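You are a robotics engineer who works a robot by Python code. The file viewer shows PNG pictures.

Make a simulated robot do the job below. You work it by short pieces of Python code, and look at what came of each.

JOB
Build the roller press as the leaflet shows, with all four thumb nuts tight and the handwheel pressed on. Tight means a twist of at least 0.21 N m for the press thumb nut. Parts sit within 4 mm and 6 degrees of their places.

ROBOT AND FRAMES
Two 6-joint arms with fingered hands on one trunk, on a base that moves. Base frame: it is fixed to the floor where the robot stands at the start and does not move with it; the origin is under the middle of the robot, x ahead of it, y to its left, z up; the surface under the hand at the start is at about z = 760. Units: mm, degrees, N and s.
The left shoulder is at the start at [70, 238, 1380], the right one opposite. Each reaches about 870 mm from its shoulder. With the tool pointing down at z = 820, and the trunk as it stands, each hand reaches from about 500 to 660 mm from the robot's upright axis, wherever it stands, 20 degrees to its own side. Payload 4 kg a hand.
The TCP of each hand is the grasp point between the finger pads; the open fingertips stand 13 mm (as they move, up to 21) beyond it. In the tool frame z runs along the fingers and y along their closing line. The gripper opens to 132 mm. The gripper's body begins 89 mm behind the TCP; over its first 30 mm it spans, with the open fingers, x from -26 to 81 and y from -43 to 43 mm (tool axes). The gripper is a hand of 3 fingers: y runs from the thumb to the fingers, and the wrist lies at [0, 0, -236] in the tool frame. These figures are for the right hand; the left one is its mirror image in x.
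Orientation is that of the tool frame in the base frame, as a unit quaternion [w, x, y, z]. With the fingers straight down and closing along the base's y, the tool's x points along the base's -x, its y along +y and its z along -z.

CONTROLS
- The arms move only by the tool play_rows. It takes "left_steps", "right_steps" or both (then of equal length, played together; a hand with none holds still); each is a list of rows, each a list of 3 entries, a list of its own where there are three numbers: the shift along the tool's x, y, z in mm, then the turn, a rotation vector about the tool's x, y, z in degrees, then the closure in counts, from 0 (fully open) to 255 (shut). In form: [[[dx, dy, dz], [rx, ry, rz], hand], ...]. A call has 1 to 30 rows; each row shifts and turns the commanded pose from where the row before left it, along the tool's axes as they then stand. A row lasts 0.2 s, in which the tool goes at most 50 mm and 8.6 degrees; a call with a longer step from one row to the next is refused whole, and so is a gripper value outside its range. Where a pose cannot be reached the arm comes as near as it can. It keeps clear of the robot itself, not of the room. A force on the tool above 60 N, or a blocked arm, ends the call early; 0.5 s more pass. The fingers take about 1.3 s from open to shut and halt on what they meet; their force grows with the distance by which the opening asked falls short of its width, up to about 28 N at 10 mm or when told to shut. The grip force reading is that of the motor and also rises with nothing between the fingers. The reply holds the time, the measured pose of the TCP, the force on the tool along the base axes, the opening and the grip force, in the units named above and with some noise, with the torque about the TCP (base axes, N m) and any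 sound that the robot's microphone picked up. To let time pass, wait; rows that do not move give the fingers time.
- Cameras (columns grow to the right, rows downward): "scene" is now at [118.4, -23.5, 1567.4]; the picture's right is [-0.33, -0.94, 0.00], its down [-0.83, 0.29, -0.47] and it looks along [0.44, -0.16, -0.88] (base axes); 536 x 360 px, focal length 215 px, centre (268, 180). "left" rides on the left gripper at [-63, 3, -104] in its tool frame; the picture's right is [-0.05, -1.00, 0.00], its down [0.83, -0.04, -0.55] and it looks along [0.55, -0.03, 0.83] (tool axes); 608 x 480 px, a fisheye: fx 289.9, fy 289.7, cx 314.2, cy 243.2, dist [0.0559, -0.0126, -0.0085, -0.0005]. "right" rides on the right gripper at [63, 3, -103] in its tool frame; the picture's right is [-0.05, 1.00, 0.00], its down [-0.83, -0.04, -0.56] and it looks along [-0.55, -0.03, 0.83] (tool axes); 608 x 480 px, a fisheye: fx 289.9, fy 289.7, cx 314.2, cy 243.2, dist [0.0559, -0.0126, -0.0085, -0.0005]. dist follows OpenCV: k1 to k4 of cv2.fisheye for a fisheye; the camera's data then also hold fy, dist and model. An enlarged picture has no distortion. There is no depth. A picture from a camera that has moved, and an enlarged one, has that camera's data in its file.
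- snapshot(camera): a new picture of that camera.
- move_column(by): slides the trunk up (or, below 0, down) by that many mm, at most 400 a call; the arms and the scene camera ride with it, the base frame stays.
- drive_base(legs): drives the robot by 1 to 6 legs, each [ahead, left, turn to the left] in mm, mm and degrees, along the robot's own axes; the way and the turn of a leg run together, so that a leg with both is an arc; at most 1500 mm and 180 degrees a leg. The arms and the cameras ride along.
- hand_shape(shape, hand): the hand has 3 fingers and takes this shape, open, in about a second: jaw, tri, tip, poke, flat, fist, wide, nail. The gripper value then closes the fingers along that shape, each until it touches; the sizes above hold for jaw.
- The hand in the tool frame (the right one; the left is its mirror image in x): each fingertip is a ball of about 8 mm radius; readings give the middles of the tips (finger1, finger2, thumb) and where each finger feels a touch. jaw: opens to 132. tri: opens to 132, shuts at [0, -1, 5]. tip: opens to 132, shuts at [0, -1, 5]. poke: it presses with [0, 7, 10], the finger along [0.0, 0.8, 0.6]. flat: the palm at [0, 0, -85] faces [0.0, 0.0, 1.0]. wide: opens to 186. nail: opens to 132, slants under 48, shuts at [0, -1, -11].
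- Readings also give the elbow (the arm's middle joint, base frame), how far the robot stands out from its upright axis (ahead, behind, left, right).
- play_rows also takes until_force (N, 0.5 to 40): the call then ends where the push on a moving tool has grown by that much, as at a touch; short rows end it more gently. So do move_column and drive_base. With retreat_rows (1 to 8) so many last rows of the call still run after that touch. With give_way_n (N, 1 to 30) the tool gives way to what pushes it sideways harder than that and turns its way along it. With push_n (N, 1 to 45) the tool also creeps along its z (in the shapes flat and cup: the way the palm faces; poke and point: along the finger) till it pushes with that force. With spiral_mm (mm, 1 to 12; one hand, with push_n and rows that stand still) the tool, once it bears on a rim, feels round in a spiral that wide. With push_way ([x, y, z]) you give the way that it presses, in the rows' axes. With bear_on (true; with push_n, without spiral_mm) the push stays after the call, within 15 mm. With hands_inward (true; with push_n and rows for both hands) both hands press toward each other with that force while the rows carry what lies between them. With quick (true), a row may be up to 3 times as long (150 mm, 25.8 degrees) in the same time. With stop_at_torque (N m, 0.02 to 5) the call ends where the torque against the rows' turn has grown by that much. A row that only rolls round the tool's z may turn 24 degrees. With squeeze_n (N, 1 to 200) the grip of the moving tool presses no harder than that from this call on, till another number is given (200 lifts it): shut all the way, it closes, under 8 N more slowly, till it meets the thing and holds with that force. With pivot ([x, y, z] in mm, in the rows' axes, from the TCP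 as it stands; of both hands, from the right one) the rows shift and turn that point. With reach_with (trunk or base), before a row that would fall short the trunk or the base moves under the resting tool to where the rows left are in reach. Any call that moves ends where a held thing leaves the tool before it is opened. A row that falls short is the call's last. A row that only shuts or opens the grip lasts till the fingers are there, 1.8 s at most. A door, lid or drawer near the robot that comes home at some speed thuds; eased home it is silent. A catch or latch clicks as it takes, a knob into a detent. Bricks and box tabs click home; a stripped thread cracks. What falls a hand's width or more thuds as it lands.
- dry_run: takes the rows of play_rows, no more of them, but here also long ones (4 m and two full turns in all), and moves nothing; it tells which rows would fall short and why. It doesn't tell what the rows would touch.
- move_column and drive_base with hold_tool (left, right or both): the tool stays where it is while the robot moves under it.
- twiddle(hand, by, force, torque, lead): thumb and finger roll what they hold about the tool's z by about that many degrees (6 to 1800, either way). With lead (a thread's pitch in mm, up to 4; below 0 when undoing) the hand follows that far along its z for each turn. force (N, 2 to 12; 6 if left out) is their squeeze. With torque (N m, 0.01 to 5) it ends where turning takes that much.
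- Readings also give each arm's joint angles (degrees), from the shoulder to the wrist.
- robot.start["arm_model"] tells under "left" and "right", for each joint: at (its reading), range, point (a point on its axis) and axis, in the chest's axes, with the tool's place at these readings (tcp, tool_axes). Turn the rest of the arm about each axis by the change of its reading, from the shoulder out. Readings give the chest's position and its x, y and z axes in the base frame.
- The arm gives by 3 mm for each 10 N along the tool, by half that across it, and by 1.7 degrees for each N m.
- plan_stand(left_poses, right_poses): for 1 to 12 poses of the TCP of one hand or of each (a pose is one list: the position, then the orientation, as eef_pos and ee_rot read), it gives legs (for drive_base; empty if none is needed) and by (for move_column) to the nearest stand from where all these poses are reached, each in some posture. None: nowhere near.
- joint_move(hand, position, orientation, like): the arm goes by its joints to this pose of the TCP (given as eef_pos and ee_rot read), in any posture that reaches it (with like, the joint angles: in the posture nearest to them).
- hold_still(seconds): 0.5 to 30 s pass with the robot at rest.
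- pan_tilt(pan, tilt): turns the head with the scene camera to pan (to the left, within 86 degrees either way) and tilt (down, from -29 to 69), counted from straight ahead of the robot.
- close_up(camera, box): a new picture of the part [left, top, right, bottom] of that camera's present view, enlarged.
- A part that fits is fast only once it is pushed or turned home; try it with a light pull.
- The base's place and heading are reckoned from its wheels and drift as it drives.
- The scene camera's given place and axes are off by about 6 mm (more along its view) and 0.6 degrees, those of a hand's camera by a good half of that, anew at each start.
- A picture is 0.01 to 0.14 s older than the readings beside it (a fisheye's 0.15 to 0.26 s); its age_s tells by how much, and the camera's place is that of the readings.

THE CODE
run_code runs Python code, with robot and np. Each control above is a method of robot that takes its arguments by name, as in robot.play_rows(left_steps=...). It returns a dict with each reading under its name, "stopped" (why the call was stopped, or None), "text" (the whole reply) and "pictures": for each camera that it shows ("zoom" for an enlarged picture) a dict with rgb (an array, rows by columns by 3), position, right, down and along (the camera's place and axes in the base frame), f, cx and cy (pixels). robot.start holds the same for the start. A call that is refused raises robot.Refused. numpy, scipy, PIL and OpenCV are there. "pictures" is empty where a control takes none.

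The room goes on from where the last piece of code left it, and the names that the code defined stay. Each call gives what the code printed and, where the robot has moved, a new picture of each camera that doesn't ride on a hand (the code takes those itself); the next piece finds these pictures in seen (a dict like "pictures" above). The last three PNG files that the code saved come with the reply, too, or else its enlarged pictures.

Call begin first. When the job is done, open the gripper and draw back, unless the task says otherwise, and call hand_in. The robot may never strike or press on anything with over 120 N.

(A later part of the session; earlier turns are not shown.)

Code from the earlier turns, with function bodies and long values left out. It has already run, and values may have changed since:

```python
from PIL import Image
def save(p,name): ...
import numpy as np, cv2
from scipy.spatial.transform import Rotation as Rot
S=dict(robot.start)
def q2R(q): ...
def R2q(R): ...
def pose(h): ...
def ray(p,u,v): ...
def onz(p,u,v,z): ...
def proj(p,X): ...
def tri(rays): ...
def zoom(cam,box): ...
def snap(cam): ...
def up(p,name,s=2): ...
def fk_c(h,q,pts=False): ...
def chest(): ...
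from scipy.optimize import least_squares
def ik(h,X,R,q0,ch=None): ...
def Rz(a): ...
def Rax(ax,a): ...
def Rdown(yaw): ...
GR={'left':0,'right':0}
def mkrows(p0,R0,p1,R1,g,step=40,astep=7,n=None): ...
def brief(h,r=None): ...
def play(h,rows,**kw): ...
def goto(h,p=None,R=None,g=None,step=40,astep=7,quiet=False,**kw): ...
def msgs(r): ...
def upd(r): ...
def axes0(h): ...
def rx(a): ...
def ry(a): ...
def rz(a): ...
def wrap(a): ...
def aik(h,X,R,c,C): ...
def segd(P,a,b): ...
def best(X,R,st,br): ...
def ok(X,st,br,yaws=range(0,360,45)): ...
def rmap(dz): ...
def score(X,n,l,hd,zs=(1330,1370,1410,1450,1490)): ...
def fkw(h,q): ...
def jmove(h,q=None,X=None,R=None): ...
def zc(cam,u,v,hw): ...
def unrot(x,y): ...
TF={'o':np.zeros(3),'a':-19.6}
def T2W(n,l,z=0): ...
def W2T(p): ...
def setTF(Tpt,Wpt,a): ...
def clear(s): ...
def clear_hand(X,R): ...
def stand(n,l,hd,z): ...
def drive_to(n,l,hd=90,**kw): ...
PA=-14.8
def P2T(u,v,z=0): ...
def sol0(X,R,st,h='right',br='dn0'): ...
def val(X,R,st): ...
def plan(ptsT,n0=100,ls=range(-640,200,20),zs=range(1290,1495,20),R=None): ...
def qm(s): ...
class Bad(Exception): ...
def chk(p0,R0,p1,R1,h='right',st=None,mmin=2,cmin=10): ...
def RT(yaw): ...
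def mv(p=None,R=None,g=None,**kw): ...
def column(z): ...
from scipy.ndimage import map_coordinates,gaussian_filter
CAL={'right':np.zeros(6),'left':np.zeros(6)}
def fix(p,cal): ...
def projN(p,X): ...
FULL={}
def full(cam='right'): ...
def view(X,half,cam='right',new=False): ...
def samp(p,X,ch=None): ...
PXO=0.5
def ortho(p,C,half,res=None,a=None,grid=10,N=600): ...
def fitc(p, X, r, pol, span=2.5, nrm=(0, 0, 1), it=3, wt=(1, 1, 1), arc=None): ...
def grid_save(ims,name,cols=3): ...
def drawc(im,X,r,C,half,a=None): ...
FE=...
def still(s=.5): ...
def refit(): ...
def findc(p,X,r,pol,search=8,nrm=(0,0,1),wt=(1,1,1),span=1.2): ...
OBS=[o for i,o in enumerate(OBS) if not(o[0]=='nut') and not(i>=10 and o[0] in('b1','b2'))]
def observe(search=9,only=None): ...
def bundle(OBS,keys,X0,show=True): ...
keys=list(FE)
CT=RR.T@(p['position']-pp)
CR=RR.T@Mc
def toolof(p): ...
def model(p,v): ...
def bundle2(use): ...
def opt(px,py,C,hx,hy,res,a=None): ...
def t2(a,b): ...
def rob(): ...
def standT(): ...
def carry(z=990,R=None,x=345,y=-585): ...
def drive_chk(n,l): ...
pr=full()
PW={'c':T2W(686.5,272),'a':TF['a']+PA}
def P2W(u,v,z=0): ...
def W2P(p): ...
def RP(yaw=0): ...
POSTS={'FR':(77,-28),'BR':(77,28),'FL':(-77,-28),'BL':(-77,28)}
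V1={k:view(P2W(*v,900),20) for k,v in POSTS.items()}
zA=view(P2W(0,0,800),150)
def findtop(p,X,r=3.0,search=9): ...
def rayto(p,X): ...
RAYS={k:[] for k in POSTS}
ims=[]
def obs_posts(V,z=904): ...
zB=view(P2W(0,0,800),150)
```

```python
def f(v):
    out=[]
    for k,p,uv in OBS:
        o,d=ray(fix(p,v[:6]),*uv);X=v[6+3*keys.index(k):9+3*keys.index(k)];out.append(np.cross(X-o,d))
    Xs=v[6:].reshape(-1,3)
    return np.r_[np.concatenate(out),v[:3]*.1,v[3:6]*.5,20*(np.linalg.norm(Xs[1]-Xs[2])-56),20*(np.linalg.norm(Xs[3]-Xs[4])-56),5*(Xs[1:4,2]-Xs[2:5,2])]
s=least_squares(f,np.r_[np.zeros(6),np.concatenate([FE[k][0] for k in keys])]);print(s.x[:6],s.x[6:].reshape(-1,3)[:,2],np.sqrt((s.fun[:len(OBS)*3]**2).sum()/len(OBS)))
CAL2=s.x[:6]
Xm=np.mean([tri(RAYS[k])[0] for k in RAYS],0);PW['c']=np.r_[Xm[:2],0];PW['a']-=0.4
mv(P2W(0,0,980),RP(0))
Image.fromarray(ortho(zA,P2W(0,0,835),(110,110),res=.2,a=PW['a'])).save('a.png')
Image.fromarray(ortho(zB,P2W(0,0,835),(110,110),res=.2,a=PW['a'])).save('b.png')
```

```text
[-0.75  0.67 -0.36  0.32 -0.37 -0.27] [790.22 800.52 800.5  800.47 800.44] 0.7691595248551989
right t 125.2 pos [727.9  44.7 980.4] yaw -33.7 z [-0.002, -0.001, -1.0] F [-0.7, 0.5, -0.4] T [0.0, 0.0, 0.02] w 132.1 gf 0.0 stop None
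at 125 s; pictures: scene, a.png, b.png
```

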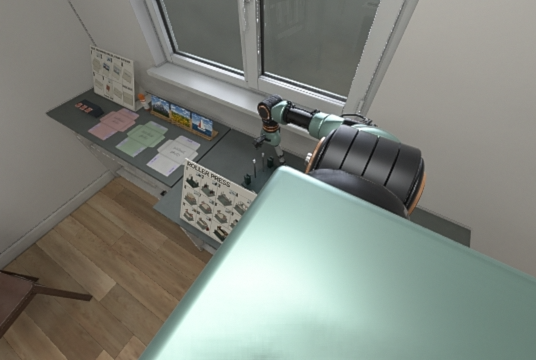

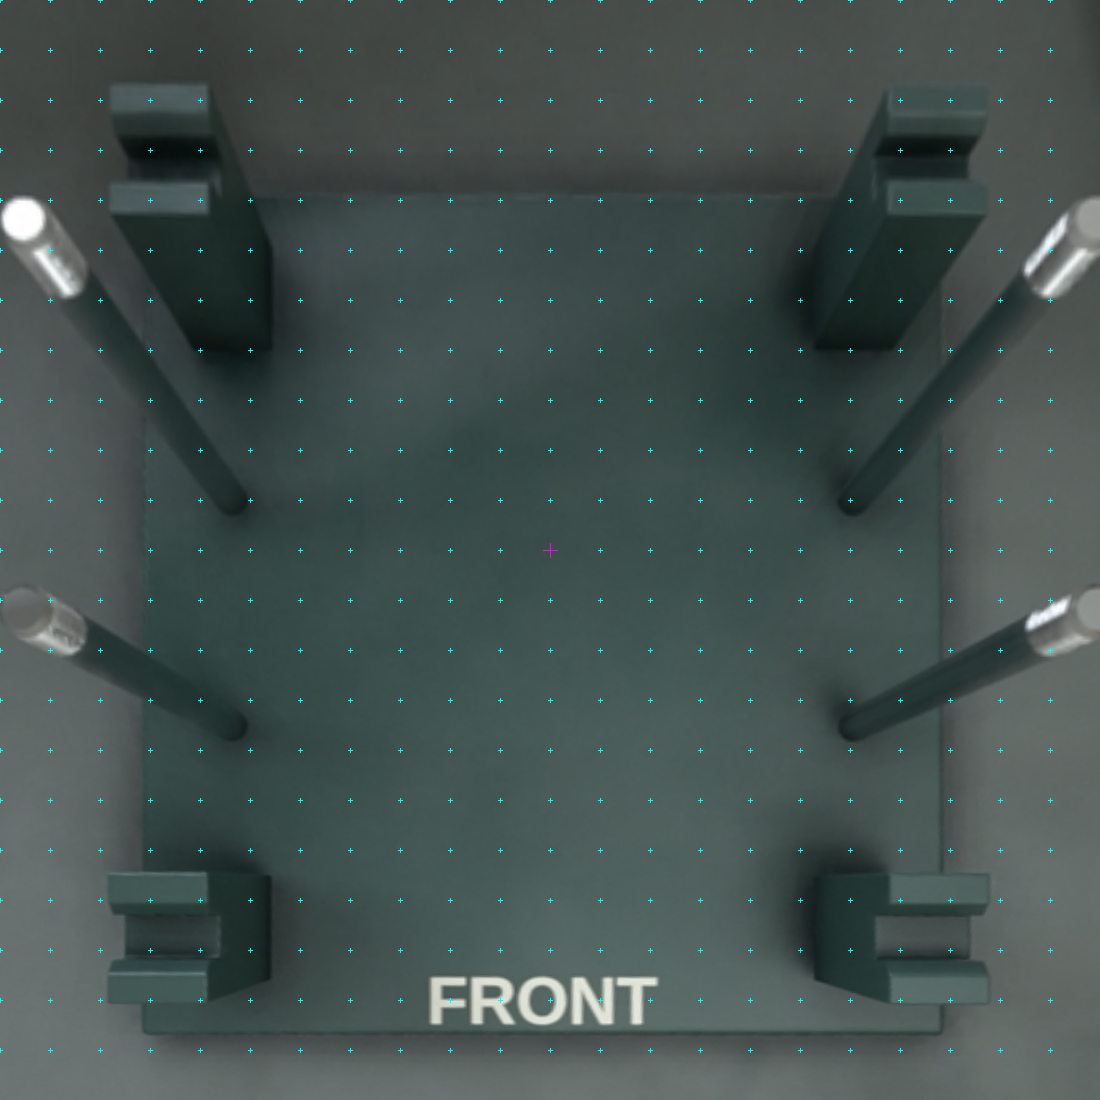

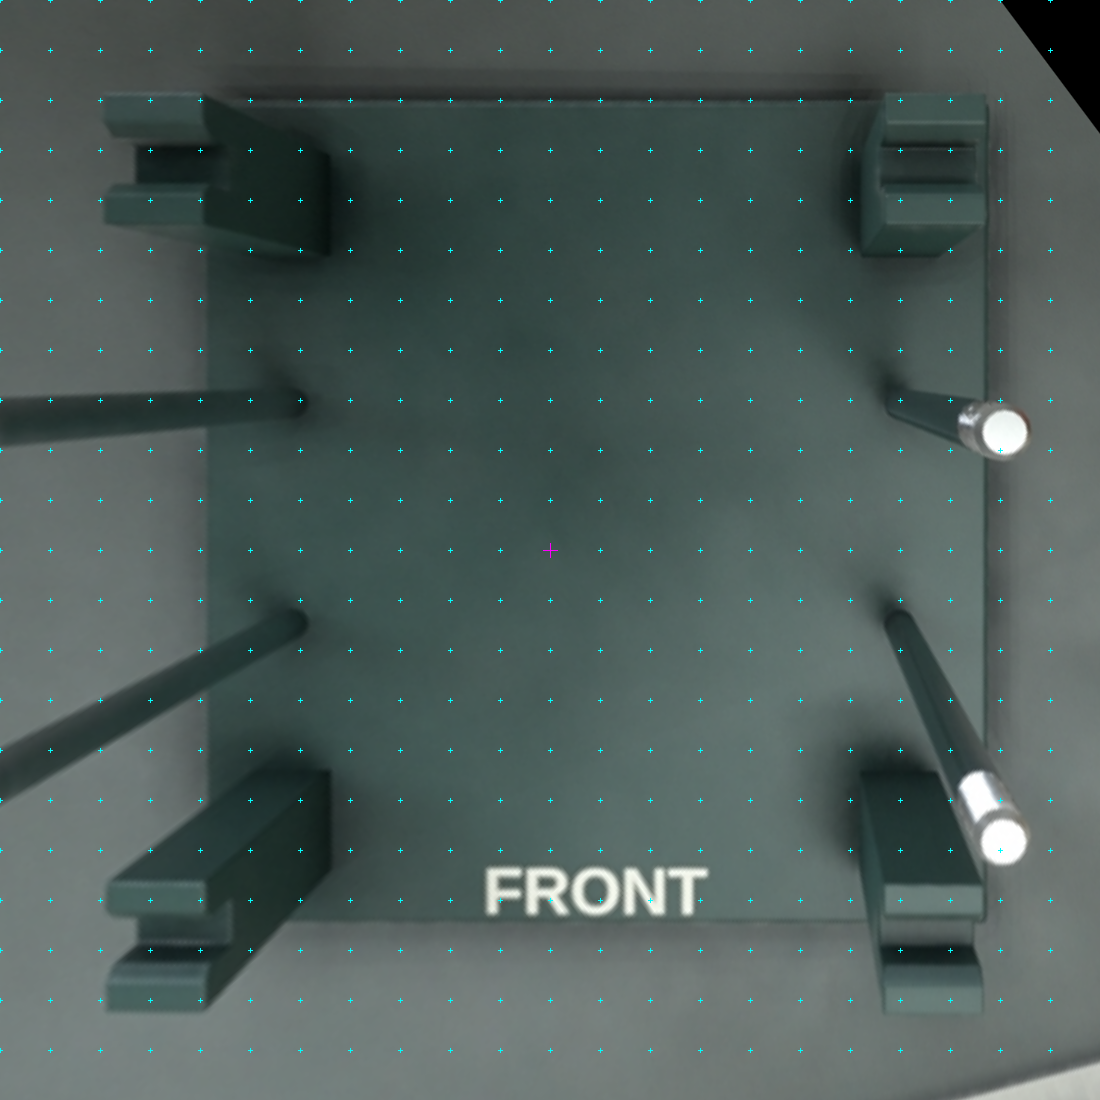

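```python
CAL['right']=CAL2
ZP=909.5
PCT=W2T(PW['c']);PA=PW['a']-TF['a'];print(PCT,PA)
def shiftTF(d):
    d=np.array([d[0],d[1],0.]);TF['o']=TF['o']+d;PW['c']=PW['c']+d
def grip(g,n=1,**kw):
    r=play('right',[[[0,0,0],[0,0,0],int(g)]]*n,**kw);print('grip',g,'w',S['right_width'],'gf',S['right_grip_force'],'tips',S['right_fingertips']);return r
carry(990,RT(-90))
drive_chk(90,-310)
for g in(60,120,170): grip(g)
def pair(a,b,r,pol,search=9,name='a.png',wt=(1,1,1)):
    full();out=[];ims=[]
    p=view((a+b)/2,55)
    for X in(a,b):
        c,rr,e=findc(p,X,r,pol,search,wt=wt);out.append(c);print('  hole',W2T(c),round(rr,2),round(e,3))
    C=(a+b)/2;im=ortho(p,C,55,grid=0)
    for c in out: drawc(im,c,r,C,55)
    Image.fromarray(im).save(name)
    print('  spacing %.2f'%np.linalg.norm(out[0]-out[1]));return out
mv(T2W(673.6,31.3,900),RT(-90));still()
h=pair(T2W(673.5,59.2,822),T2W(673.7,3.5,822),4.75,1)
```

```text
[688.28 266.83   0.  ] -15.2
right t 127.7 pos [708.5   4.7 991. ] yaw -108.3 z [0.005, -0.004, -1.0] F [0.7, -0.1, 0.8] T [-0.01, 0.0, 0.0] w 132.1 gf 0.1 stop None
stand [  89.53 -311.04] 90.5 t 129.9 None
grip 60 w 96.4 gf 0.1 tips [[12.7, 56.0, 6.0], [-12.4, 55.9, 5.7], [-0.3, -55.9, 5.4]]
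grip 120 w 68.7 gf 0.0 tips [[11.8, 43.7, 4.9], [-11.3, 43.5, 4.7], [-0.2, -44.0, 3.9]]
grip 170 w 43.6 gf 0.0 tips [[12.4, 29.8, 4.3], [-12.6, 29.9, 4.5], [-0.2, -30.9, 3.6]]
right t 135.3 pos [ 640.3 -171.4  900.8] yaw -108.0 z [-0.0, -0.003, -1.0] F [0.6, 0.2, 0.7] T [0.03, 0.02, -0.03] w 44.3 gf 0.0 stop None
  hole [673.16  57.5  822.  ] 4.87 0.035
  hole [672.91   0.9  822.  ] 4.77 0.016
  spacing 56.60
at 136 s; pictures: scene, a.png
```

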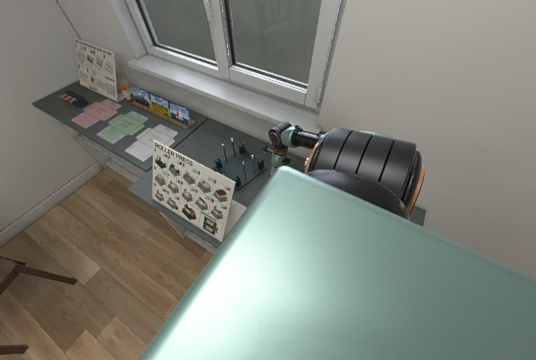

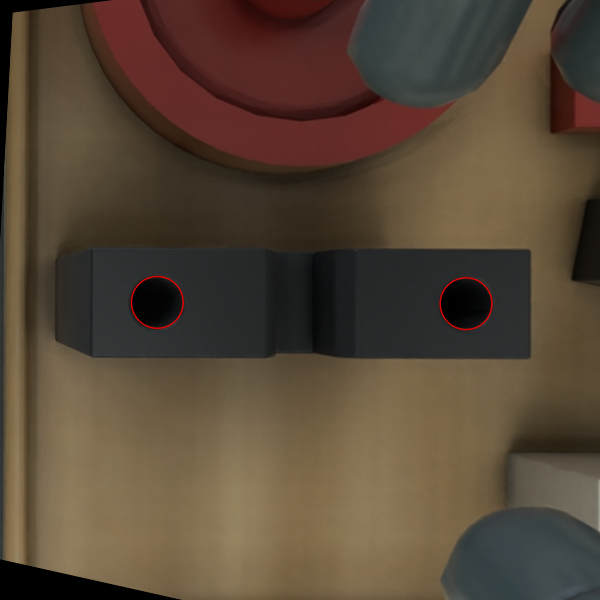

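```python
def resc(h,L=56.,o=None):
    o=FULL['right']['position'] if o is None else o
    k=L/np.linalg.norm(h[0]-h[1]);return [o+(x-o)*k for x in h]
def yawof(R): return np.degrees(np.arctan2(-R[0,1],R[1,1]))
def along_yaw(h,ref):
    d=h[1]-h[0];a=np.degrees(np.arctan2(d[1],d[0]));return ref+(a-ref+90)%180-90
def fine(p,R,tol=.35,it=3,**kw):
    for i in range(it):
        p0,R0=pose('right');e=np.linalg.norm(p0-p);ea=np.degrees(np.linalg.norm(Rot.from_matrix(R0.T@R).as_rotvec()))
        if e<tol and ea<.25: break
        mv(p,R,quiet=True,**kw)
    p0,R0=pose('right');print('  fine err',p0-p,np.degrees(Rot.from_matrix(R0@R.T).as_rotvec()))
h=resc(h);c=(h[0]+h[1])/2;print(W2T(c))
R=Rdown(along_yaw(h,yawof(pose('right')[1])))
column(1420)
fine(np.r_[c[:2],845],R)
mv(np.r_[c[:2],805],R,until_force=4)
fine(np.r_[c[:2],805],R)
grip(255,squeeze_n=20);still();brief('right')
pr=full();up(pr,'a.png')
```

```text
[673.07  29.91 823.96]
  fine err [-0.38 -0.88  0.  ] [-0.23  0.12  0.16]
right t 140.3 pos [ 640.5 -174.4  803.6] yaw -109.1 z [-0.008, 0.004, -1.0] F [-0.2, 0.4, 0.4] T [-0.01, -0.01, 0.02] w 44.3 gf 0.0 stop None
  fine err [1.72 1.12 0.2 ] [-0.09 -0.07  0.06]
  ! right_touch: [[11.9, 10.2, 5.1], [-11.5, 9.8, 5.0], [0.0, -9.9, 3.4]]
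grip 255 w 17.0 gf 20.1 tips [[12.0, 14.8, 5.1], [-13.0, 15.3, 4.8], [0.3, -16.2, 3.0]]
  ! right_touch: [[12.6, 9.3, 4.6], [-12.2, 10.7, 5.1], [0.3, -9.8, 4.1]]
right t 144.4 pos [ 641.2 -174.6  804.3] yaw -108.5 z [0.002, -0.003, -1.0] F [-0.3, -0.4, 0.6] T [0.02, -0.03, -0.03] w 16.7 gf 19.9 stop None
at 144 s; pictures: scene, a.png
```

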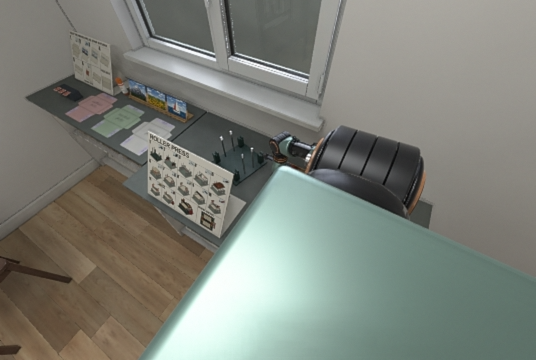

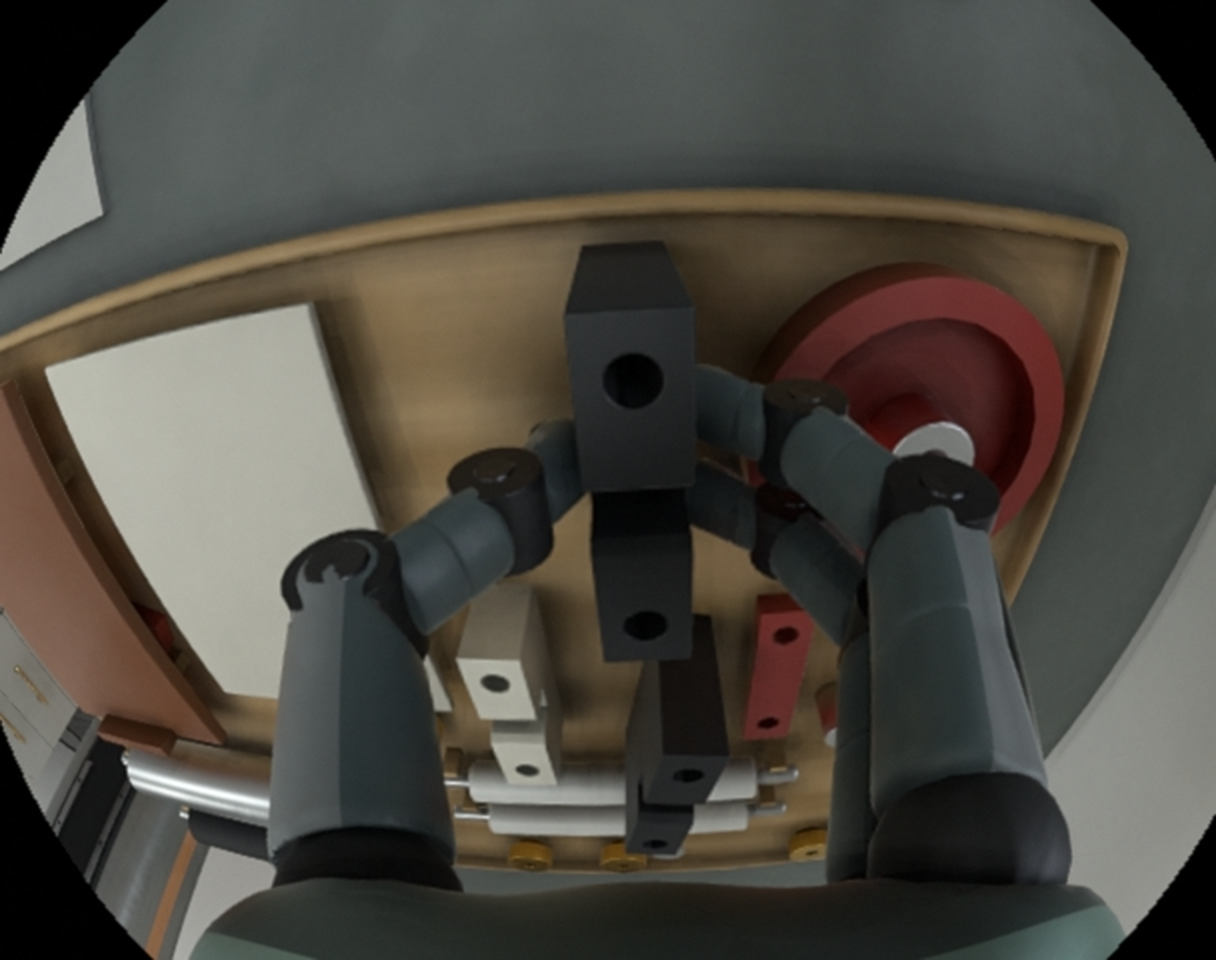

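```python
p,R=pose('right')
mv(p+[0,0,30],R,step=8);mv(p+[0,0,110],R);still()
print(S['text'])
def step(d,rv=(0,0,0),n=1,pad=0,**kw):
    p0,R0=pose('right');d=R0.T@np.array(d,float)/n;rv=R0.T@np.array(rv,float)/n
    return play('right',[[d.tolist(),rv.tolist(),GR['right']]]*n+[[[0,0,0],[0,0,0],GR['right']]]*pad,**kw)
p0,R0=pose('right')
for d in [(0,0,0),(0,0,0),(.5,0,0),(.5,0,0),(.5,0,0),(.5,0,0),(-.5,0,0),(-.5,0,0),(-.5,0,0),(-.5,0,0),(0,.5,0),(0,.5,0),(0,.5,0),(0,.5,0),(0,-.5,0),(0,-.5,0),(0,-.5,0),(0,-.5,0)]:
    step(d);p,R=pose('right');a=p-p0;t=S['t'];still();p,R=pose('right');print(d,t,a,p-p0,np.degrees(Rot.from_matrix(R@R0.T).as_rotvec()))
```

```text
! right_touch: [[12.4, 8.4, 5.0], [-12.0, 10.0, 5.3], [-0.1, -10.6, 3.8]]
right t 145.6 pos [ 640.9 -175.1  834.2] yaw -108.4 z [0.002, 0.004, -1.0] F [0.6, -0.7, -1.9] T [0.02, 0.0, 0.01] w 16.9 gf 20.1 stop None
  ! right_touch: [[11.7, 10.1, 5.2], [-12.3, 10.4, 4.8], [0.0, -10.1, 4.4]]
right t 146.7 pos [ 642.4 -173.8  915.1] yaw -108.4 z [0.007, -0.003, -1.0] F [0.4, -0.3, -1.2] T [0.0, 0.02, 0.02] w 17.0 gf 20.1 stop None
  ! right_touch: [[12.0, 9.7, 5.3], [-11.8, 9.9, 5.0], [-0.2, -9.6, 3.2]]
t: 147.2
left_eef_pos: [-209.5, 87.9, 785.4]
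left_ee_rot: [0.069, -0.549, 0.823, 0.127]
left_wrist_force: [-0.9, -0.9, 0.0]
left_mean force: [-0.03, 0.12, 0.19]
left_ft_torque: [0.01, -0.03, -0.05]
left_width: 132.2
left_grip_force: 0.0
left_shape: jaw
left_fingertips: [[-12.4, 74.5, 5.1], [12.0, 75.0, 5.1], [-0.4, -74.7, 3.9]]
left_joint angles: [-25.4, 8.0, 0.0, 100.6, -0.3, -60.2, 90.0]
left_elbow: [-302.3, -261.6, 1120.8]
right_eef_pos: [641.9, -174.0, 915.0]
right_ee_rot: [0.002, 0.812, 0.584, 0.001]
right_wrist_force: [-0.1, -0.3, -1.3]
right_mean force: [0.13, 0.35, -1.06]
right_ft_torque: [0.03, 0.01, 0.0]
right_width: 17.0
right_grip_force: 20.2
right_shape: jaw
right_fingertips: [[12.0, 14.8, 5.1], [-13.0, 15.3, 4.8], [0.3, -16.2, 3.0]]
right_touch: [[12.0, 9.7, 5.3], [-11.8, 9.9, 5.0], [-0.2, -9.6, 3.2]]
right_joint angles: [-19.4, 64.7, 0.0, 83.8, 66.4, -68.1, 84.4]
right_elbow: [498.7, -424.7, 1280.9]
trunk travel left (down, up): [-866.0, 74.0]
robot x, y, heading: [-20.9, -315.2, 72.2]
stands out: [424.0, 264.0, 389.0, 644.0]
chest position: [-20.1, -310.4, 1420.0]
chest axes: [[0.3106, 0.9505, -0.0009], [-0.9505, 0.3106, 0.0012], [0.0014, 0.0005, 1.0]]
head pan, tilt: [-59.9, 54.9]
  ! right_touch: [[12.3, 9.3, 5.0], [-11.6, 10.0, 5.5], [-0.4, -9.6, 4.1]]
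  ! right_touch: [[12.3, 9.4, 5.2], [-12.6, 9.9, 5.3], [-0.4, -10.4, 4.3]]
(0, 0, 0) 147.4 [0.1 0.  0. ] [0.1 0.1 0. ] [0. 0. 0.]
  ! right_touch: [[12.0, 9.8, 4.6], [-11.8, 9.4, 5.3], [-0.2, -9.9, 4.0]]
  ! right_touch: [[11.3, 11.2, 5.3], [-11.9, 10.3, 4.8], [0.1, -9.8, 4.1]]
(0, 0, 0) 148.2 [ 0.1  0.1 -0.1] [ 0.1  0.  -0.1] [0. 0. 0.]
  ! right_touch: [[11.0, 9.6, 5.0], [-12.2, 10.5, 5.3], [0.1, -10.5, 3.9]]
  ! right_touch: [[12.1, 10.4, 5.5], [-11.8, 9.5, 4.9], [-0.4, -9.9, 4.7]]
(0.5, 0, 0) 149.2 [ 0.4 -0.1 -0.9] [ 0.4 -0.2 -0.9] [0. 0. 0.]
  ! right_touch: [[11.6, 10.2, 5.2], [-12.1, 10.2, 5.2], [0.4, -10.0, 3.6]]
  ! right_touch: [[11.7, 10.3, 5.6], [-11.8, 10.4, 4.5], [-0.2, -10.7, 3.7]]
(0.5, 0, 0) 150.0 [ 0.4 -0.2 -0.9] [ 0.4 -0.2 -0.9] [0. 0. 0.]
  ! right_touch: [[12.2, 9.9, 5.1], [-12.0, 9.5, 4.5], [-1.0, -9.9, 5.2]]
  ! right_touch: [[13.0, 9.6, 5.2], [-11.9, 10.0, 3.8], [1.1, -10.1, 3.6]]
(0.5, 0, 0) 150.9 [ 0.7  0.1 -0.7] [ 0.8  0.1 -0.7] [0. 0. 0.]
  ! right_touch: [[11.7, 10.3, 4.7], [-11.4, 10.5, 4.8], [0.2, -9.5, 3.3]]
  ! right_touch: [[12.1, 9.8, 5.4], [-11.7, 10.0, 5.2], [-0.5, -10.6, 3.9]]
(0.5, 0, 0) 151.6 [ 0.7  0.1 -0.7] [ 0.7  0.1 -0.7] [0. 0. 0.]
  ! right_touch: [[12.3, 10.0, 5.1], [-12.3, 9.7, 4.3], [0.5, -9.2, 3.9]]
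  ! right_touch: [[11.9, 10.7, 5.3], [-11.6, 10.6, 5.5], [0.0, -9.5, 3.6]]
(-0.5, 0, 0) 152.4 [ 0.7  0.1 -0.7] [ 0.8  0.1 -0.7] [0. 0. 0.]
  ! right_touch: [[11.8, 10.1, 5.8], [-12.1, 10.0, 4.7], [0.6, -10.1, 3.9]]
  ! right_touch: [[11.8, 10.1, 4.8], [-12.5, 9.5, 5.3], [0.3, -10.3, 4.3]]
(-0.5, 0, 0) 153.2 [ 0.8  0.1 -0.7] [ 0.8  0.1 -0.7] [0. 0. 0.]
  ! right_touch: [[11.1, 10.4, 5.3], [-12.2, 9.3, 5.0], [-0.9, -10.9, 4.0]]
  ! right_touch: [[12.5, 9.9, 5.1], [-12.0, 9.5, 4.5], [0.2, -9.8, 3.9]]
(-0.5, 0, 0) 154.4 [ 0.1 -2.1 -1.4] [ 0.1 -2.2 -1.4] [0. 0. 0.]
  ! right_touch: [[11.7, 10.4, 4.9], [-11.8, 9.9, 4.7], [-0.5, -9.9, 3.5]]
  ! right_touch: [[12.7, 9.9, 5.0], [-11.6, 10.3, 4.9], [0.2, -10.0, 3.9]]
(-0.5, 0, 0) 155.1 [ 0.1 -2.3 -1.3] [ 0.2 -2.3 -1.3] [0. 0. 0.]
  ! right_touch: [[12.7, 9.5, 4.6], [-11.9, 9.7, 5.2], [-0.2, -10.0, 4.3]]
  ! right_touch: [[12.8, 9.9, 5.6], [-11.4, 9.9, 5.1], [0.0, -10.5, 4.3]]
(0, 0.5, 0) 155.9 [ 0.2 -2.2 -1.3] [ 0.1 -2.3 -1.3] [0. 0. 0.]
  ! right_touch: [[12.3, 9.8, 4.8], [-12.4, 9.8, 5.3], [0.1, -9.5, 4.5]]
  ! right_touch: [[12.2, 10.4, 5.3], [-11.8, 10.5, 5.6], [0.1, -10.5, 3.9]]
(0, 0.5, 0) 156.9 [-0.4  0.1 -0.6] [-0.3  0.2 -0.6] [0. 0. 0.]
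  ! right_touch: [[11.9, 10.3, 4.8], [-13.0, 9.9, 5.4], [0.3, -9.8, 4.5]]
  ! right_touch: [[12.2, 10.7, 4.8], [-11.4, 10.4, 5.0], [0.2, -10.1, 4.3]]
(0, 0.5, 0) 157.7 [-0.4  0.2 -0.6] [-0.3  0.2 -0.6] [0. 0. 0.]
  ! right_touch: [[12.2, 9.8, 4.6], [-12.5, 10.2, 4.3], [0.6, -9.7, 3.9]]
  ! right_touch: [[11.9, 9.5, 5.3], [-11.0, 10.0, 5.3], [-0.1, -10.4, 3.7]]
(0, 0.5, 0) 158.6 [-1.5  1.5 -0.3] [-1.3  1.6 -0.3] [0. 0. 0.]
  ! right_touch: [[12.0, 10.5, 4.9], [-11.6, 10.2, 4.2], [0.2, -9.9, 4.3]]
  ! right_touch: [[12.0, 9.9, 4.7], [-11.9, 10.0, 4.9], [-0.3, -10.3, 4.2]]
(0, -0.5, 0) 159.6 [-0.4  1.8  0.4] [-0.5  1.8  0.3] [0. 0. 0.]
  ! right_touch: [[11.5, 9.6, 4.7], [-11.9, 9.6, 4.8], [-0.1, -10.0, 4.0]]
  ! right_touch: [[12.1, 10.1, 5.4], [-12.2, 9.3, 5.5], [-0.3, -9.7, 4.4]]
(0, -0.5, 0) 160.4 [-0.5  1.8  0.3] [-0.8  2.4  0. ] [0. 0. 0.]
  ! right_touch: [[11.2, 9.6, 4.9], [-12.0, 10.1, 4.9], [-0.3, -9.8, 4.1]]
  ! right_touch: [[12.1, 10.1, 4.9], [-11.6, 9.9, 5.6], [-0.6, -10.0, 4.5]]
(0, -0.5, 0) 161.3 [-0.4  2.7  0.2] [-0.5  2.7  0.2] [0. 0. 0.]
  ! right_touch: [[11.9, 9.5, 5.1], [-12.0, 9.6, 4.1], [-0.2, -10.1, 4.7]]
  ! right_touch: [[11.4, 9.2, 4.5], [-12.0, 10.3, 5.2], [-0.1, -9.5, 4.4]]
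(0, -0.5, 0) 162.2 [-0.7 -0.2 -0.7] [-0.7 -0.2 -0.7] [0. 0. 0.]
at 163 s; pictures: scene
```

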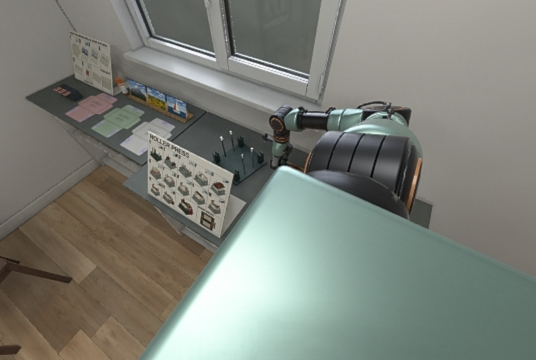

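```python
SHOWT=False
def msgs(r):
    for ln in r['text'].split('\n'):
        k=ln.split(':')[0]
        if k.startswith(('left_','right_')): continue
        if k in('t','trunk travel left (down, up)','robot x, y, heading','stands out','chest position','chest axes','head pan, tilt'): continue
        if 'joints allow' in k: continue
        print('  !',ln)
def upd(r):
    for k in('right_touch','left_touch','right_mean force','left_mean force'): S.pop(k,None)
    for k,v in r.items():
        if k!='pictures': S[k]=v
    msgs(r); return r
p0,R0=pose('right');cum=np.zeros(3)
for d in [(0,0,0),(0,1,0),(0,1,0),(0,1,0),(0,-1,0),(0,-1,0),(0,-1,0)]+[(0,0,8),(0,0,-8)]*4:
    step(d);still();cum+=d;p,R=pose('right');print(d,p-p0-cum,S['right_ee_rot'],S['right_joint angles'],S['chest position'])
for i in range(4):
    step((0,0,8));step((0,0,-8),n=8);still();p,R=pose('right');print('slow',p-p0-cum,S['right_ee_rot'],S['right_joint angles'])
```

```text
(0, 0, 0) [0.  0.  0.1] [0.002, 0.812, 0.584, 0.001] [-19.8, 64.9, 0.0, 84.1, 66.6, -67.8, 84.7] [-20.0, -310.4, 1420.0]
(0, 1, 0) [ 0.2 -0.5  0. ] [0.002, 0.812, 0.584, 0.001] [-19.4, 64.6, 0.0, 83.8, 66.3, -68.1, 84.5] [-20.0, -310.4, 1420.0]
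(0, 1, 0) [0.9 0.5 0.8] [0.002, 0.812, 0.584, 0.001] [-19.0, 64.3, 0.0, 83.7, 66.1, -68.4, 84.4] [-20.0, -310.4, 1420.0]
(0, 1, 0) [-0.4 -0.7 -0.1] [0.002, 0.812, 0.584, 0.001] [-18.6, 63.9, 0.0, 83.7, 65.6, -68.7, 84.5] [-20.0, -310.4, 1420.0]
(0, -1, 0) [ 1.1 -0.4 -0.1] [0.002, 0.812, 0.584, 0.001] [-18.9, 64.2, 0.0, 83.7, 65.9, -68.5, 84.4] [-20.0, -310.4, 1420.0]
(0, -1, 0) [-0.1 -0.6  0.9] [0.002, 0.812, 0.584, 0.001] [-19.3, 64.6, 0.0, 83.9, 66.2, -68.2, 84.6] [-20.0, -310.4, 1420.0]
(0, -1, 0) [0.2 0.8 1. ] [0.002, 0.812, 0.584, 0.001] [-19.5, 64.8, 0.0, 83.9, 66.5, -68.0, 84.5] [-20.0, -310.4, 1420.0]
(0, 0, 8) [1.5 0.8 0.2] [0.002, 0.812, 0.584, 0.001] [-21.3, 67.2, 0.0, 85.1, 68.7, -66.9, 85.6] [-20.0, -310.4, 1420.0]
(0, 0, -8) [ 0.6 -0.2 -0.2] [0.002, 0.812, 0.584, 0.001] [-19.7, 64.9, 0.0, 84.0, 66.6, -67.8, 84.6] [-18.7, -309.8, 1419.8]
(0, 0, 8) [ 0.7 -0.1  0.7] [0.002, 0.811, 0.585, 0.001] [-21.2, 67.0, 0.0, 85.2, 68.5, -67.1, 85.7] [-18.7, -309.8, 1419.8]
(0, 0, -8) [0.4 0.  0.2] [0.002, 0.812, 0.584, 0.001] [-19.8, 64.9, 0.0, 84.1, 66.6, -67.8, 84.7] [-18.7, -309.8, 1419.8]
(0, 0, 8) [ 1.7 -0.5  0.9] [0.002, 0.812, 0.584, 0.001] [-21.1, 67.0, 0.0, 85.2, 68.4, -67.1, 85.7] [-18.7, -309.8, 1419.8]
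(0, 0, -8) [ 0.4  0.3 -0.1] [0.002, 0.812, 0.584, 0.001] [-19.5, 64.7, 0.0, 83.9, 66.4, -68.0, 84.5] [-18.7, -309.8, 1419.8]
(0, 0, 8) [0.6 0.  0.2] [0.002, 0.812, 0.584, 0.001] [-20.9, 66.8, 0.0, 85.0, 68.3, -67.3, 85.5] [-18.7, -309.8, 1419.8]
(0, 0, -8) [ 0.   0.7 -0.6] [0.002, 0.812, 0.584, 0.001] [-19.6, 64.7, 0.0, 83.9, 66.5, -67.9, 84.5] [-18.7, -309.8, 1419.8]
slow [ 0.3 -0.5  1.2] [0.002, 0.812, 0.584, 0.001] [-19.8, 64.9, 0.0, 84.0, 66.7, -67.8, 84.6]
slow [ 1.3 -0.9 -0.3] [0.002, 0.812, 0.584, 0.001] [-19.9, 65.0, 0.0, 83.9, 66.7, -67.7, 84.6]
slow [ 0.1 -0.7  0.5] [0.002, 0.812, 0.584, 0.001] [-20.1, 65.2, 0.0, 84.1, 66.9, -67.6, 84.8]
slow [ 0.2 -0.1  0.4] [0.002, 0.812, 0.584, 0.001] [-19.9, 65.0, 0.0, 84.0, 66.7, -67.7, 84.7]
at 191 s; pictures: scene
```

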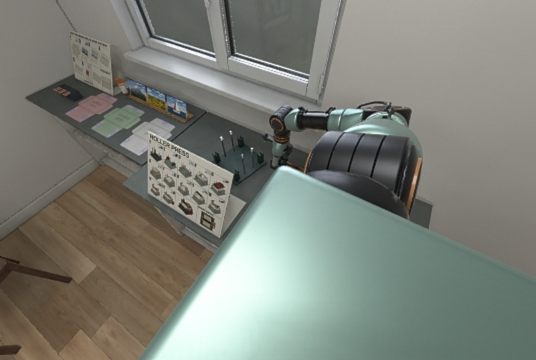

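```python
pr=full();base=dict(pr)
def aspose(p,b):
    q=dict(p)
    for k in('position','right','down','along'):q[k]=b[k]
    return q
X0=T2W(627.3,-50.5,800.5);z=view(X0,20);X0,rr,e=findc(z,X0,4.75,1);print(rr,e)
cum=np.zeros(3);p0,_=pose('right')
for d in [(0,0,0)]+[(.4,0,0)]*4+[(-.4,0,0)]*4+[(0,.4,0)]*4+[(0,-.4,0)]*4+[(0,0,20),(0,0,-20),(10,0,0),(-10,0,0)]:
    step(d);still();cum+=d
    if np.linalg.norm(cum)>5: continue
    z=aspose(view(X0,20),base);c,rr,e=findc(z,X0,4.75,1);print(d,'cmd',cum[:2],'seen',(X0-c)[:2],'read',(pose('right')[0]-p0)[:2])
```

```text
4.7807420123609585 0.15206625182444145
(0, 0, 0) cmd [0. 0.] seen [0.29 0.18] read [0. 0.]
(0.4, 0, 0) cmd [0.4 0. ] seen [-0.19  0.86] read [0.4 0.3]
(0.4, 0, 0) cmd [0.8 0. ] seen [-0.26  0.78] read [0.3 0.3]
(0.4, 0, 0) cmd [1.2 0. ] seen [-0.18  0.77] read [2.7 0.3]
(0.4, 0, 0) cmd [1.6 0. ] seen [-0.07  0.91] read [1.6 0.2]
(-0.4, 0, 0) cmd [1.2 0. ] seen [-0.07  0.88] read [ 0.9 -0.7]
(-0.4, 0, 0) cmd [0.8 0. ] seen [-0.2   0.78] read [ 0.  -0.6]
(-0.4, 0, 0) cmd [0.4 0. ] seen [-0.14  0.88] read [ 0.  -0.5]
(-0.4, 0, 0) cmd [0. 0.] seen [0.01 0.77] read [ 0.  -0.5]
(0, 0.4, 0) cmd [0.  0.4] seen [0.01 0.88] read [ 0.  -0.5]
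(0, 0.4, 0) cmd [0.  0.8] seen [-0.2   0.97] read [-0.6  0.6]
(0, 0.4, 0) cmd [0.  1.2] seen [-0.21  0.74] read [-0.2  0.9]
(0, 0.4, 0) cmd [0.  1.6] seen [-0.23  0.83] read [0.2 0.2]
(0, -0.4, 0) cmd [0.  1.2] seen [-0.15  0.23] read [0.2 0.2]
(0, -0.4, 0) cmd [0.  0.8] seen [-0.14  0.64] read [0.2 0.2]
(0, -0.4, 0) cmd [0.  0.4] seen [-0.14  0.56] read [0.4 1.2]
(0, -0.4, 0) cmd [0. 0.] seen [-0.43  0.41] read [0.4 1.3]
(0, 0, -20) cmd [0. 0.] seen [-1.85  2.2 ] read [ 0.  -1.2]
(-10, 0, 0) cmd [0. 0.] seen [-1.92  1.45] read [0.6 1.9]
at 210 s; pictures: scene, 398_zoom.png, 403_zoom.png, 408_zoom.png
```

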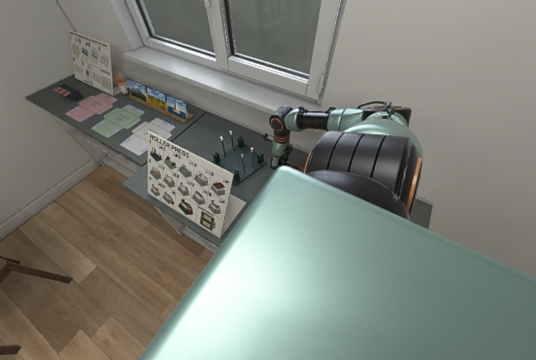

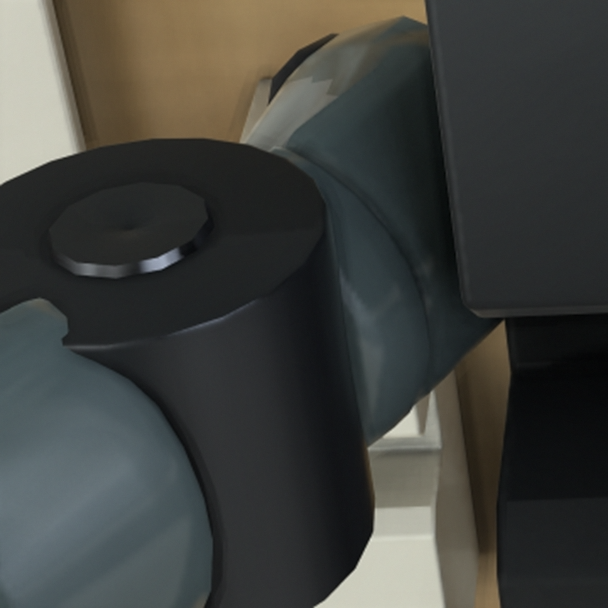

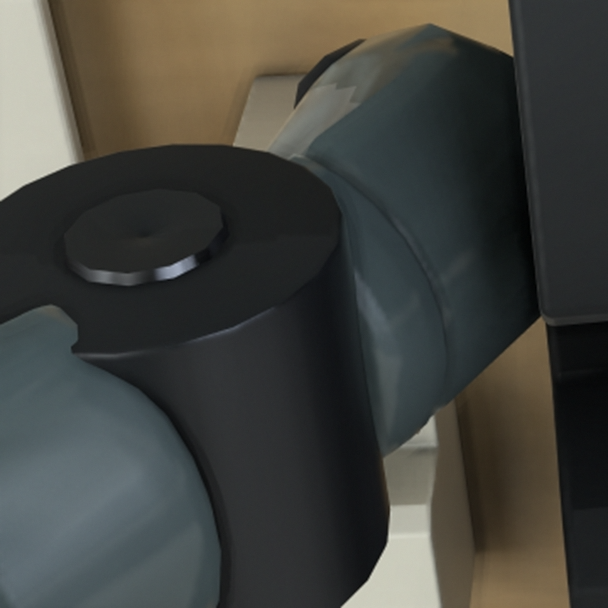

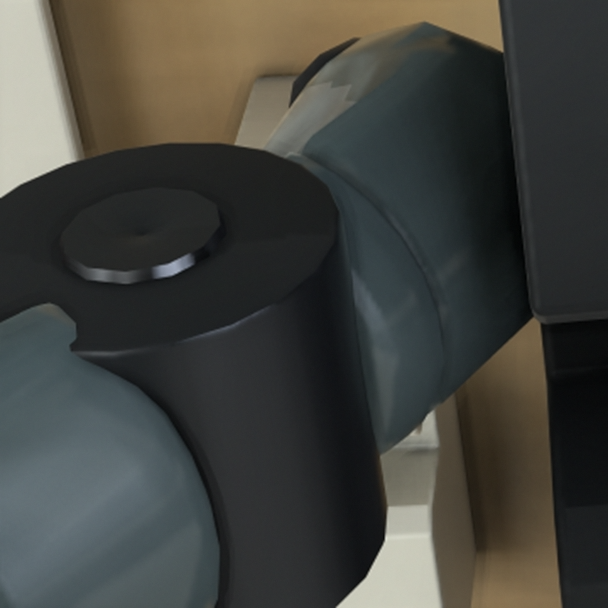

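```python
pr=full();base=dict(pr)
X0=T2W(749.8,16.5,790.2);z=view(X0,25);X0,rr,e=findc(z,X0,12.9,-1);print(rr,e);save(z,'a.png')
cum=np.zeros(3);p0,_=pose('right')
for d in [(0,0,0)]+[(.4,0,0)]*4+[(-.4,0,0)]*4+[(0,.4,0)]*4+[(0,-.4,0)]*4+[(0,0,20),(0,0,-20),(10,0,0),(-10,0,0)]:
    step(d);still();cum+=d
    if np.linalg.norm(cum)>5: continue
    z=aspose(view(X0,25),base);c,rr,e=findc(z,X0,12.9,-1);print(d,'cmd',cum[:2],'seen',(X0-c)[:2],'read',(pose('right')[0]-p0)[:2],round(e,2))
```

```text
12.889708650179118 0.017594645344542314
(0, 0, 0) cmd [0. 0.] seen [-0.02 -0.01] read [0.1 0.1] 0.02
(0.4, 0, 0) cmd [0.4 0. ] seen [-0.05 -0.06] read [0.1 0. ] 0.01
(0.4, 0, 0) cmd [0.8 0. ] seen [ 0.86 -0.33] read [-0.3 -1.1] 0.0
(0.4, 0, 0) cmd [1.2 0. ] seen [ 0.78 -0.3 ] read [-0.4 -1.1] 0.02
(0.4, 0, 0) cmd [1.6 0. ] seen [ 1.22 -0.15] read [ 0.  -0.8] 0.01
(-0.4, 0, 0) cmd [1.2 0. ] seen [ 1.13 -0.15] read [-0.1 -0.9] 0.01
(-0.4, 0, 0) cmd [0.8 0. ] seen [ 0.47 -0.21] read [-0.8 -0.9] 0.0
(-0.4, 0, 0) cmd [0.4 0. ] seen [ 0.59 -0.2 ] read [-0.7 -0.8] 0.0
(-0.4, 0, 0) cmd [0. 0.] seen [-0.44 -0.17] read [ 0.  -2.9] 0.0
(0, 0.4, 0) cmd [0.  0.4] seen [-0.3  -0.17] read [ 0.  -2.8] 0.0
(0, 0.4, 0) cmd [0.  0.8] seen [-0.42  1.45] read [-0.4 -0.2] 0.0
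(0, 0.4, 0) cmd [0.  1.2] seen [-0.32  1.34] read [-0.3 -0.2] 0.03
(0, 0.4, 0) cmd [0.  1.6] seen [-0.31  1.39] read [-0.3 -0.2] 0.03
(0, -0.4, 0) cmd [0.  1.2] seen [-0.37  1.38] read [-0.4 -0.2] 0.0
(0, -0.4, 0) cmd [0.  0.8] seen [-0.35  1.39] read [-0.4 -0.2] 0.0
(0, -0.4, 0) cmd [0.  0.4] seen [-0.35  1.38] read [-0.4 -0.2] 0.0
(0, -0.4, 0) cmd [0. 0.] seen [0.36 0.55] read [-0.7 -1.3] 0.0
(0, 0, -20) cmd [0. 0.] seen [0.5  0.18] read [ 0.6 -1.8] 0.0
(-10, 0, 0) cmd [0. 0.] seen [-0.59 -0.49] read [-2.4 -3.4] 0.0
at 230 s; pictures: scene, a.png
```

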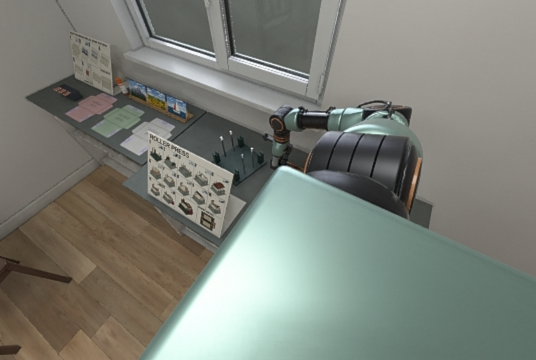

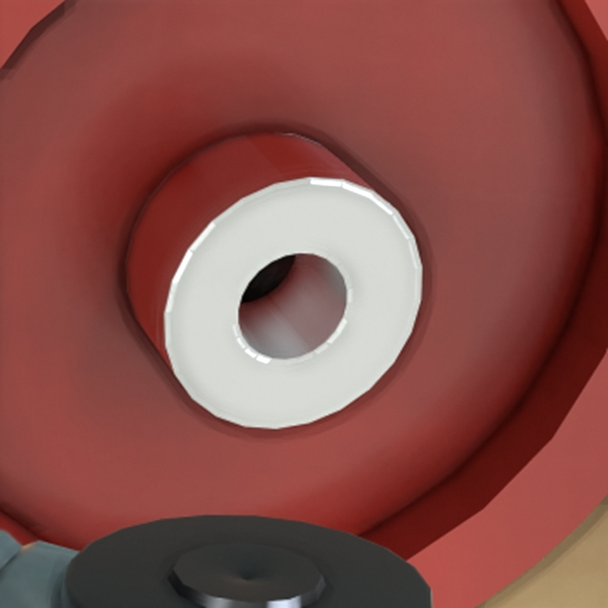

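```python
def circ_edges(c,r,n=16,a0=0,a1=360):
    a=np.radians(np.linspace(a0,a1,n+1));P=np.c_[c[0]+r*np.cos(a),c[1]+r*np.sin(a),np.full(n+1,c[2])]
    t=np.c_[-np.sin(a),np.cos(a),0*a];return list(zip(P[:-1],t[:-1]))
def line_edges(a,b,n=10,m=.08):
    a=np.array(a,float);b=np.array(b,float);t=(b-a)/np.linalg.norm(b-a);return [(a+(b-a)*s,t) for s in np.linspace(m,1-m,n)]
def edgefit(p,model,X,R,free=(0,1,2,3,4,5),par=(),spans=(14,7,3),name=None,prior=None):
    X=np.array(X,float);par=np.array(par,float);img=p['rgb'].astype(np.float32);free=list(free)
    def pts(v,X,R,par):
        w=np.zeros(6);w[free]=v[:len(free)];E=model(*(par+v[len(free):]));Rn=R@Rot.from_rotvec(np.radians(w[3:])).as_matrix();Xn=X+R@w[:3]
        P=np.array([e[0] for e in E])@Rn.T+Xn;T=np.array([e[1] for e in E])@Rn.T;return P,T,Xn,Rn
    nv=len(free)+len(par)
    for sp in spans:
        P,T,_,_=pts(np.zeros(nv),X,R,par);uv=projN(p,P);t=projN(p,P+.3*T)-uv;t/=np.linalg.norm(t,axis=1)[:,None];nr=np.c_[-t[:,1],t[:,0]]
        ss=np.arange(-sp-4,sp+4.01,.25);prof=0
        for o in(-3,-1.5,0,1.5,3):
            Q=(uv[:,None,:]+nr[:,None,:]*ss[None,:,None]+t[:,None,:]*o-PXO).astype(np.float32);prof=prof+cv2.remap(img,Q[...,0],Q[...,1],cv2.INTER_LINEAR)/5
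        G=np.linalg.norm(gaussian_filter(prof,(0,4,0),order=(0,1,0),mode='nearest'),axis=-1);G[:,abs(ss)>sp]=0
        G*=np.exp(-(ss/sp)**2*.7);j=G.argmax(1);w=np.clip(G.max(1)/.6,0,1)*((uv>2)&(uv<np.array(img.shape[1::-1])-2)).all(1);tg=uv+nr*ss[j][:,None]
        f=lambda v:np.r_[w*((projN(p,pts(v,X,R,par)[0])-tg)*nr).sum(1),v*(.02 if prior is None else np.array(prior))]
        s=least_squares(f,np.zeros(nv),loss='cauchy',f_scale=max(.7,sp/6));_,_,X,R=pts(s.x,X,R,par);par=par+s.x[len(free):]
    if name:
        im=cv2.resize(p['rgb'],None,fx=2,fy=2,interpolation=cv2.INTER_CUBIC)
        if im.mean()<90: im=(255*(im/255.)**.6).astype(np.uint8)
        for q in projN(p,pts(np.zeros(nv),X,R,par)[0]): cv2.circle(im,(int(q[0]*2),int(q[1]*2)),2,(255,0,0),-1)
        Image.fromarray(im).save(name)
    return X,R,par,float(np.median(abs(s.fun[:len(w)])))
def block_model(H,L=40.,W=10.,r=4.8):
    # origin: middle of the top face, tool axes (z down)
    E=circ_edges((28,0,0),r)+circ_edges((-28,0,0),r)
    for s in(-1,1):
        E+=line_edges((L,s*W,0),(9,s*W,0))+line_edges((-9,s*W,0),(-L,s*W,0))+line_edges((L,s*W,0),(L,s*W,H),14)
    E+=line_edges((L,-W,0),(L,W,0))+line_edges((-L,-W,0),(-L,W,0))+line_edges((L,-W,H),(L,W,H))
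    return E
def toolcam(p):
    # the same picture, with its camera given in the tool frame
    q=dict(p['raw']);q['position']=CT.copy();q['right'],q['down'],q['along']=CR.T;return fix(q,CAL['right'])
cts=[];crs=[]
for k,p,uv in OBS[:1]: pass
p,R=pose('right');full()
z=toolcam(view(p+R@[8,0,-10],48))
X,Rb,par,e=edgefit(z,block_model,[0,0,-19],np.eye(3),par=(57,40,10),spans=(20,10,4,3),name='a.png',prior=[.02]*6+[.02,2,2])
print(X,np.degrees(Rot.from_matrix(Rb).as_rotvec()),par,e)
```

```text
[ -2.26   0.44 -19.42] [ 1.54  0.61 -0.04] [59.73 39.74  9.95] 0.025718575270881006
at 230 s; pictures: a.png
```

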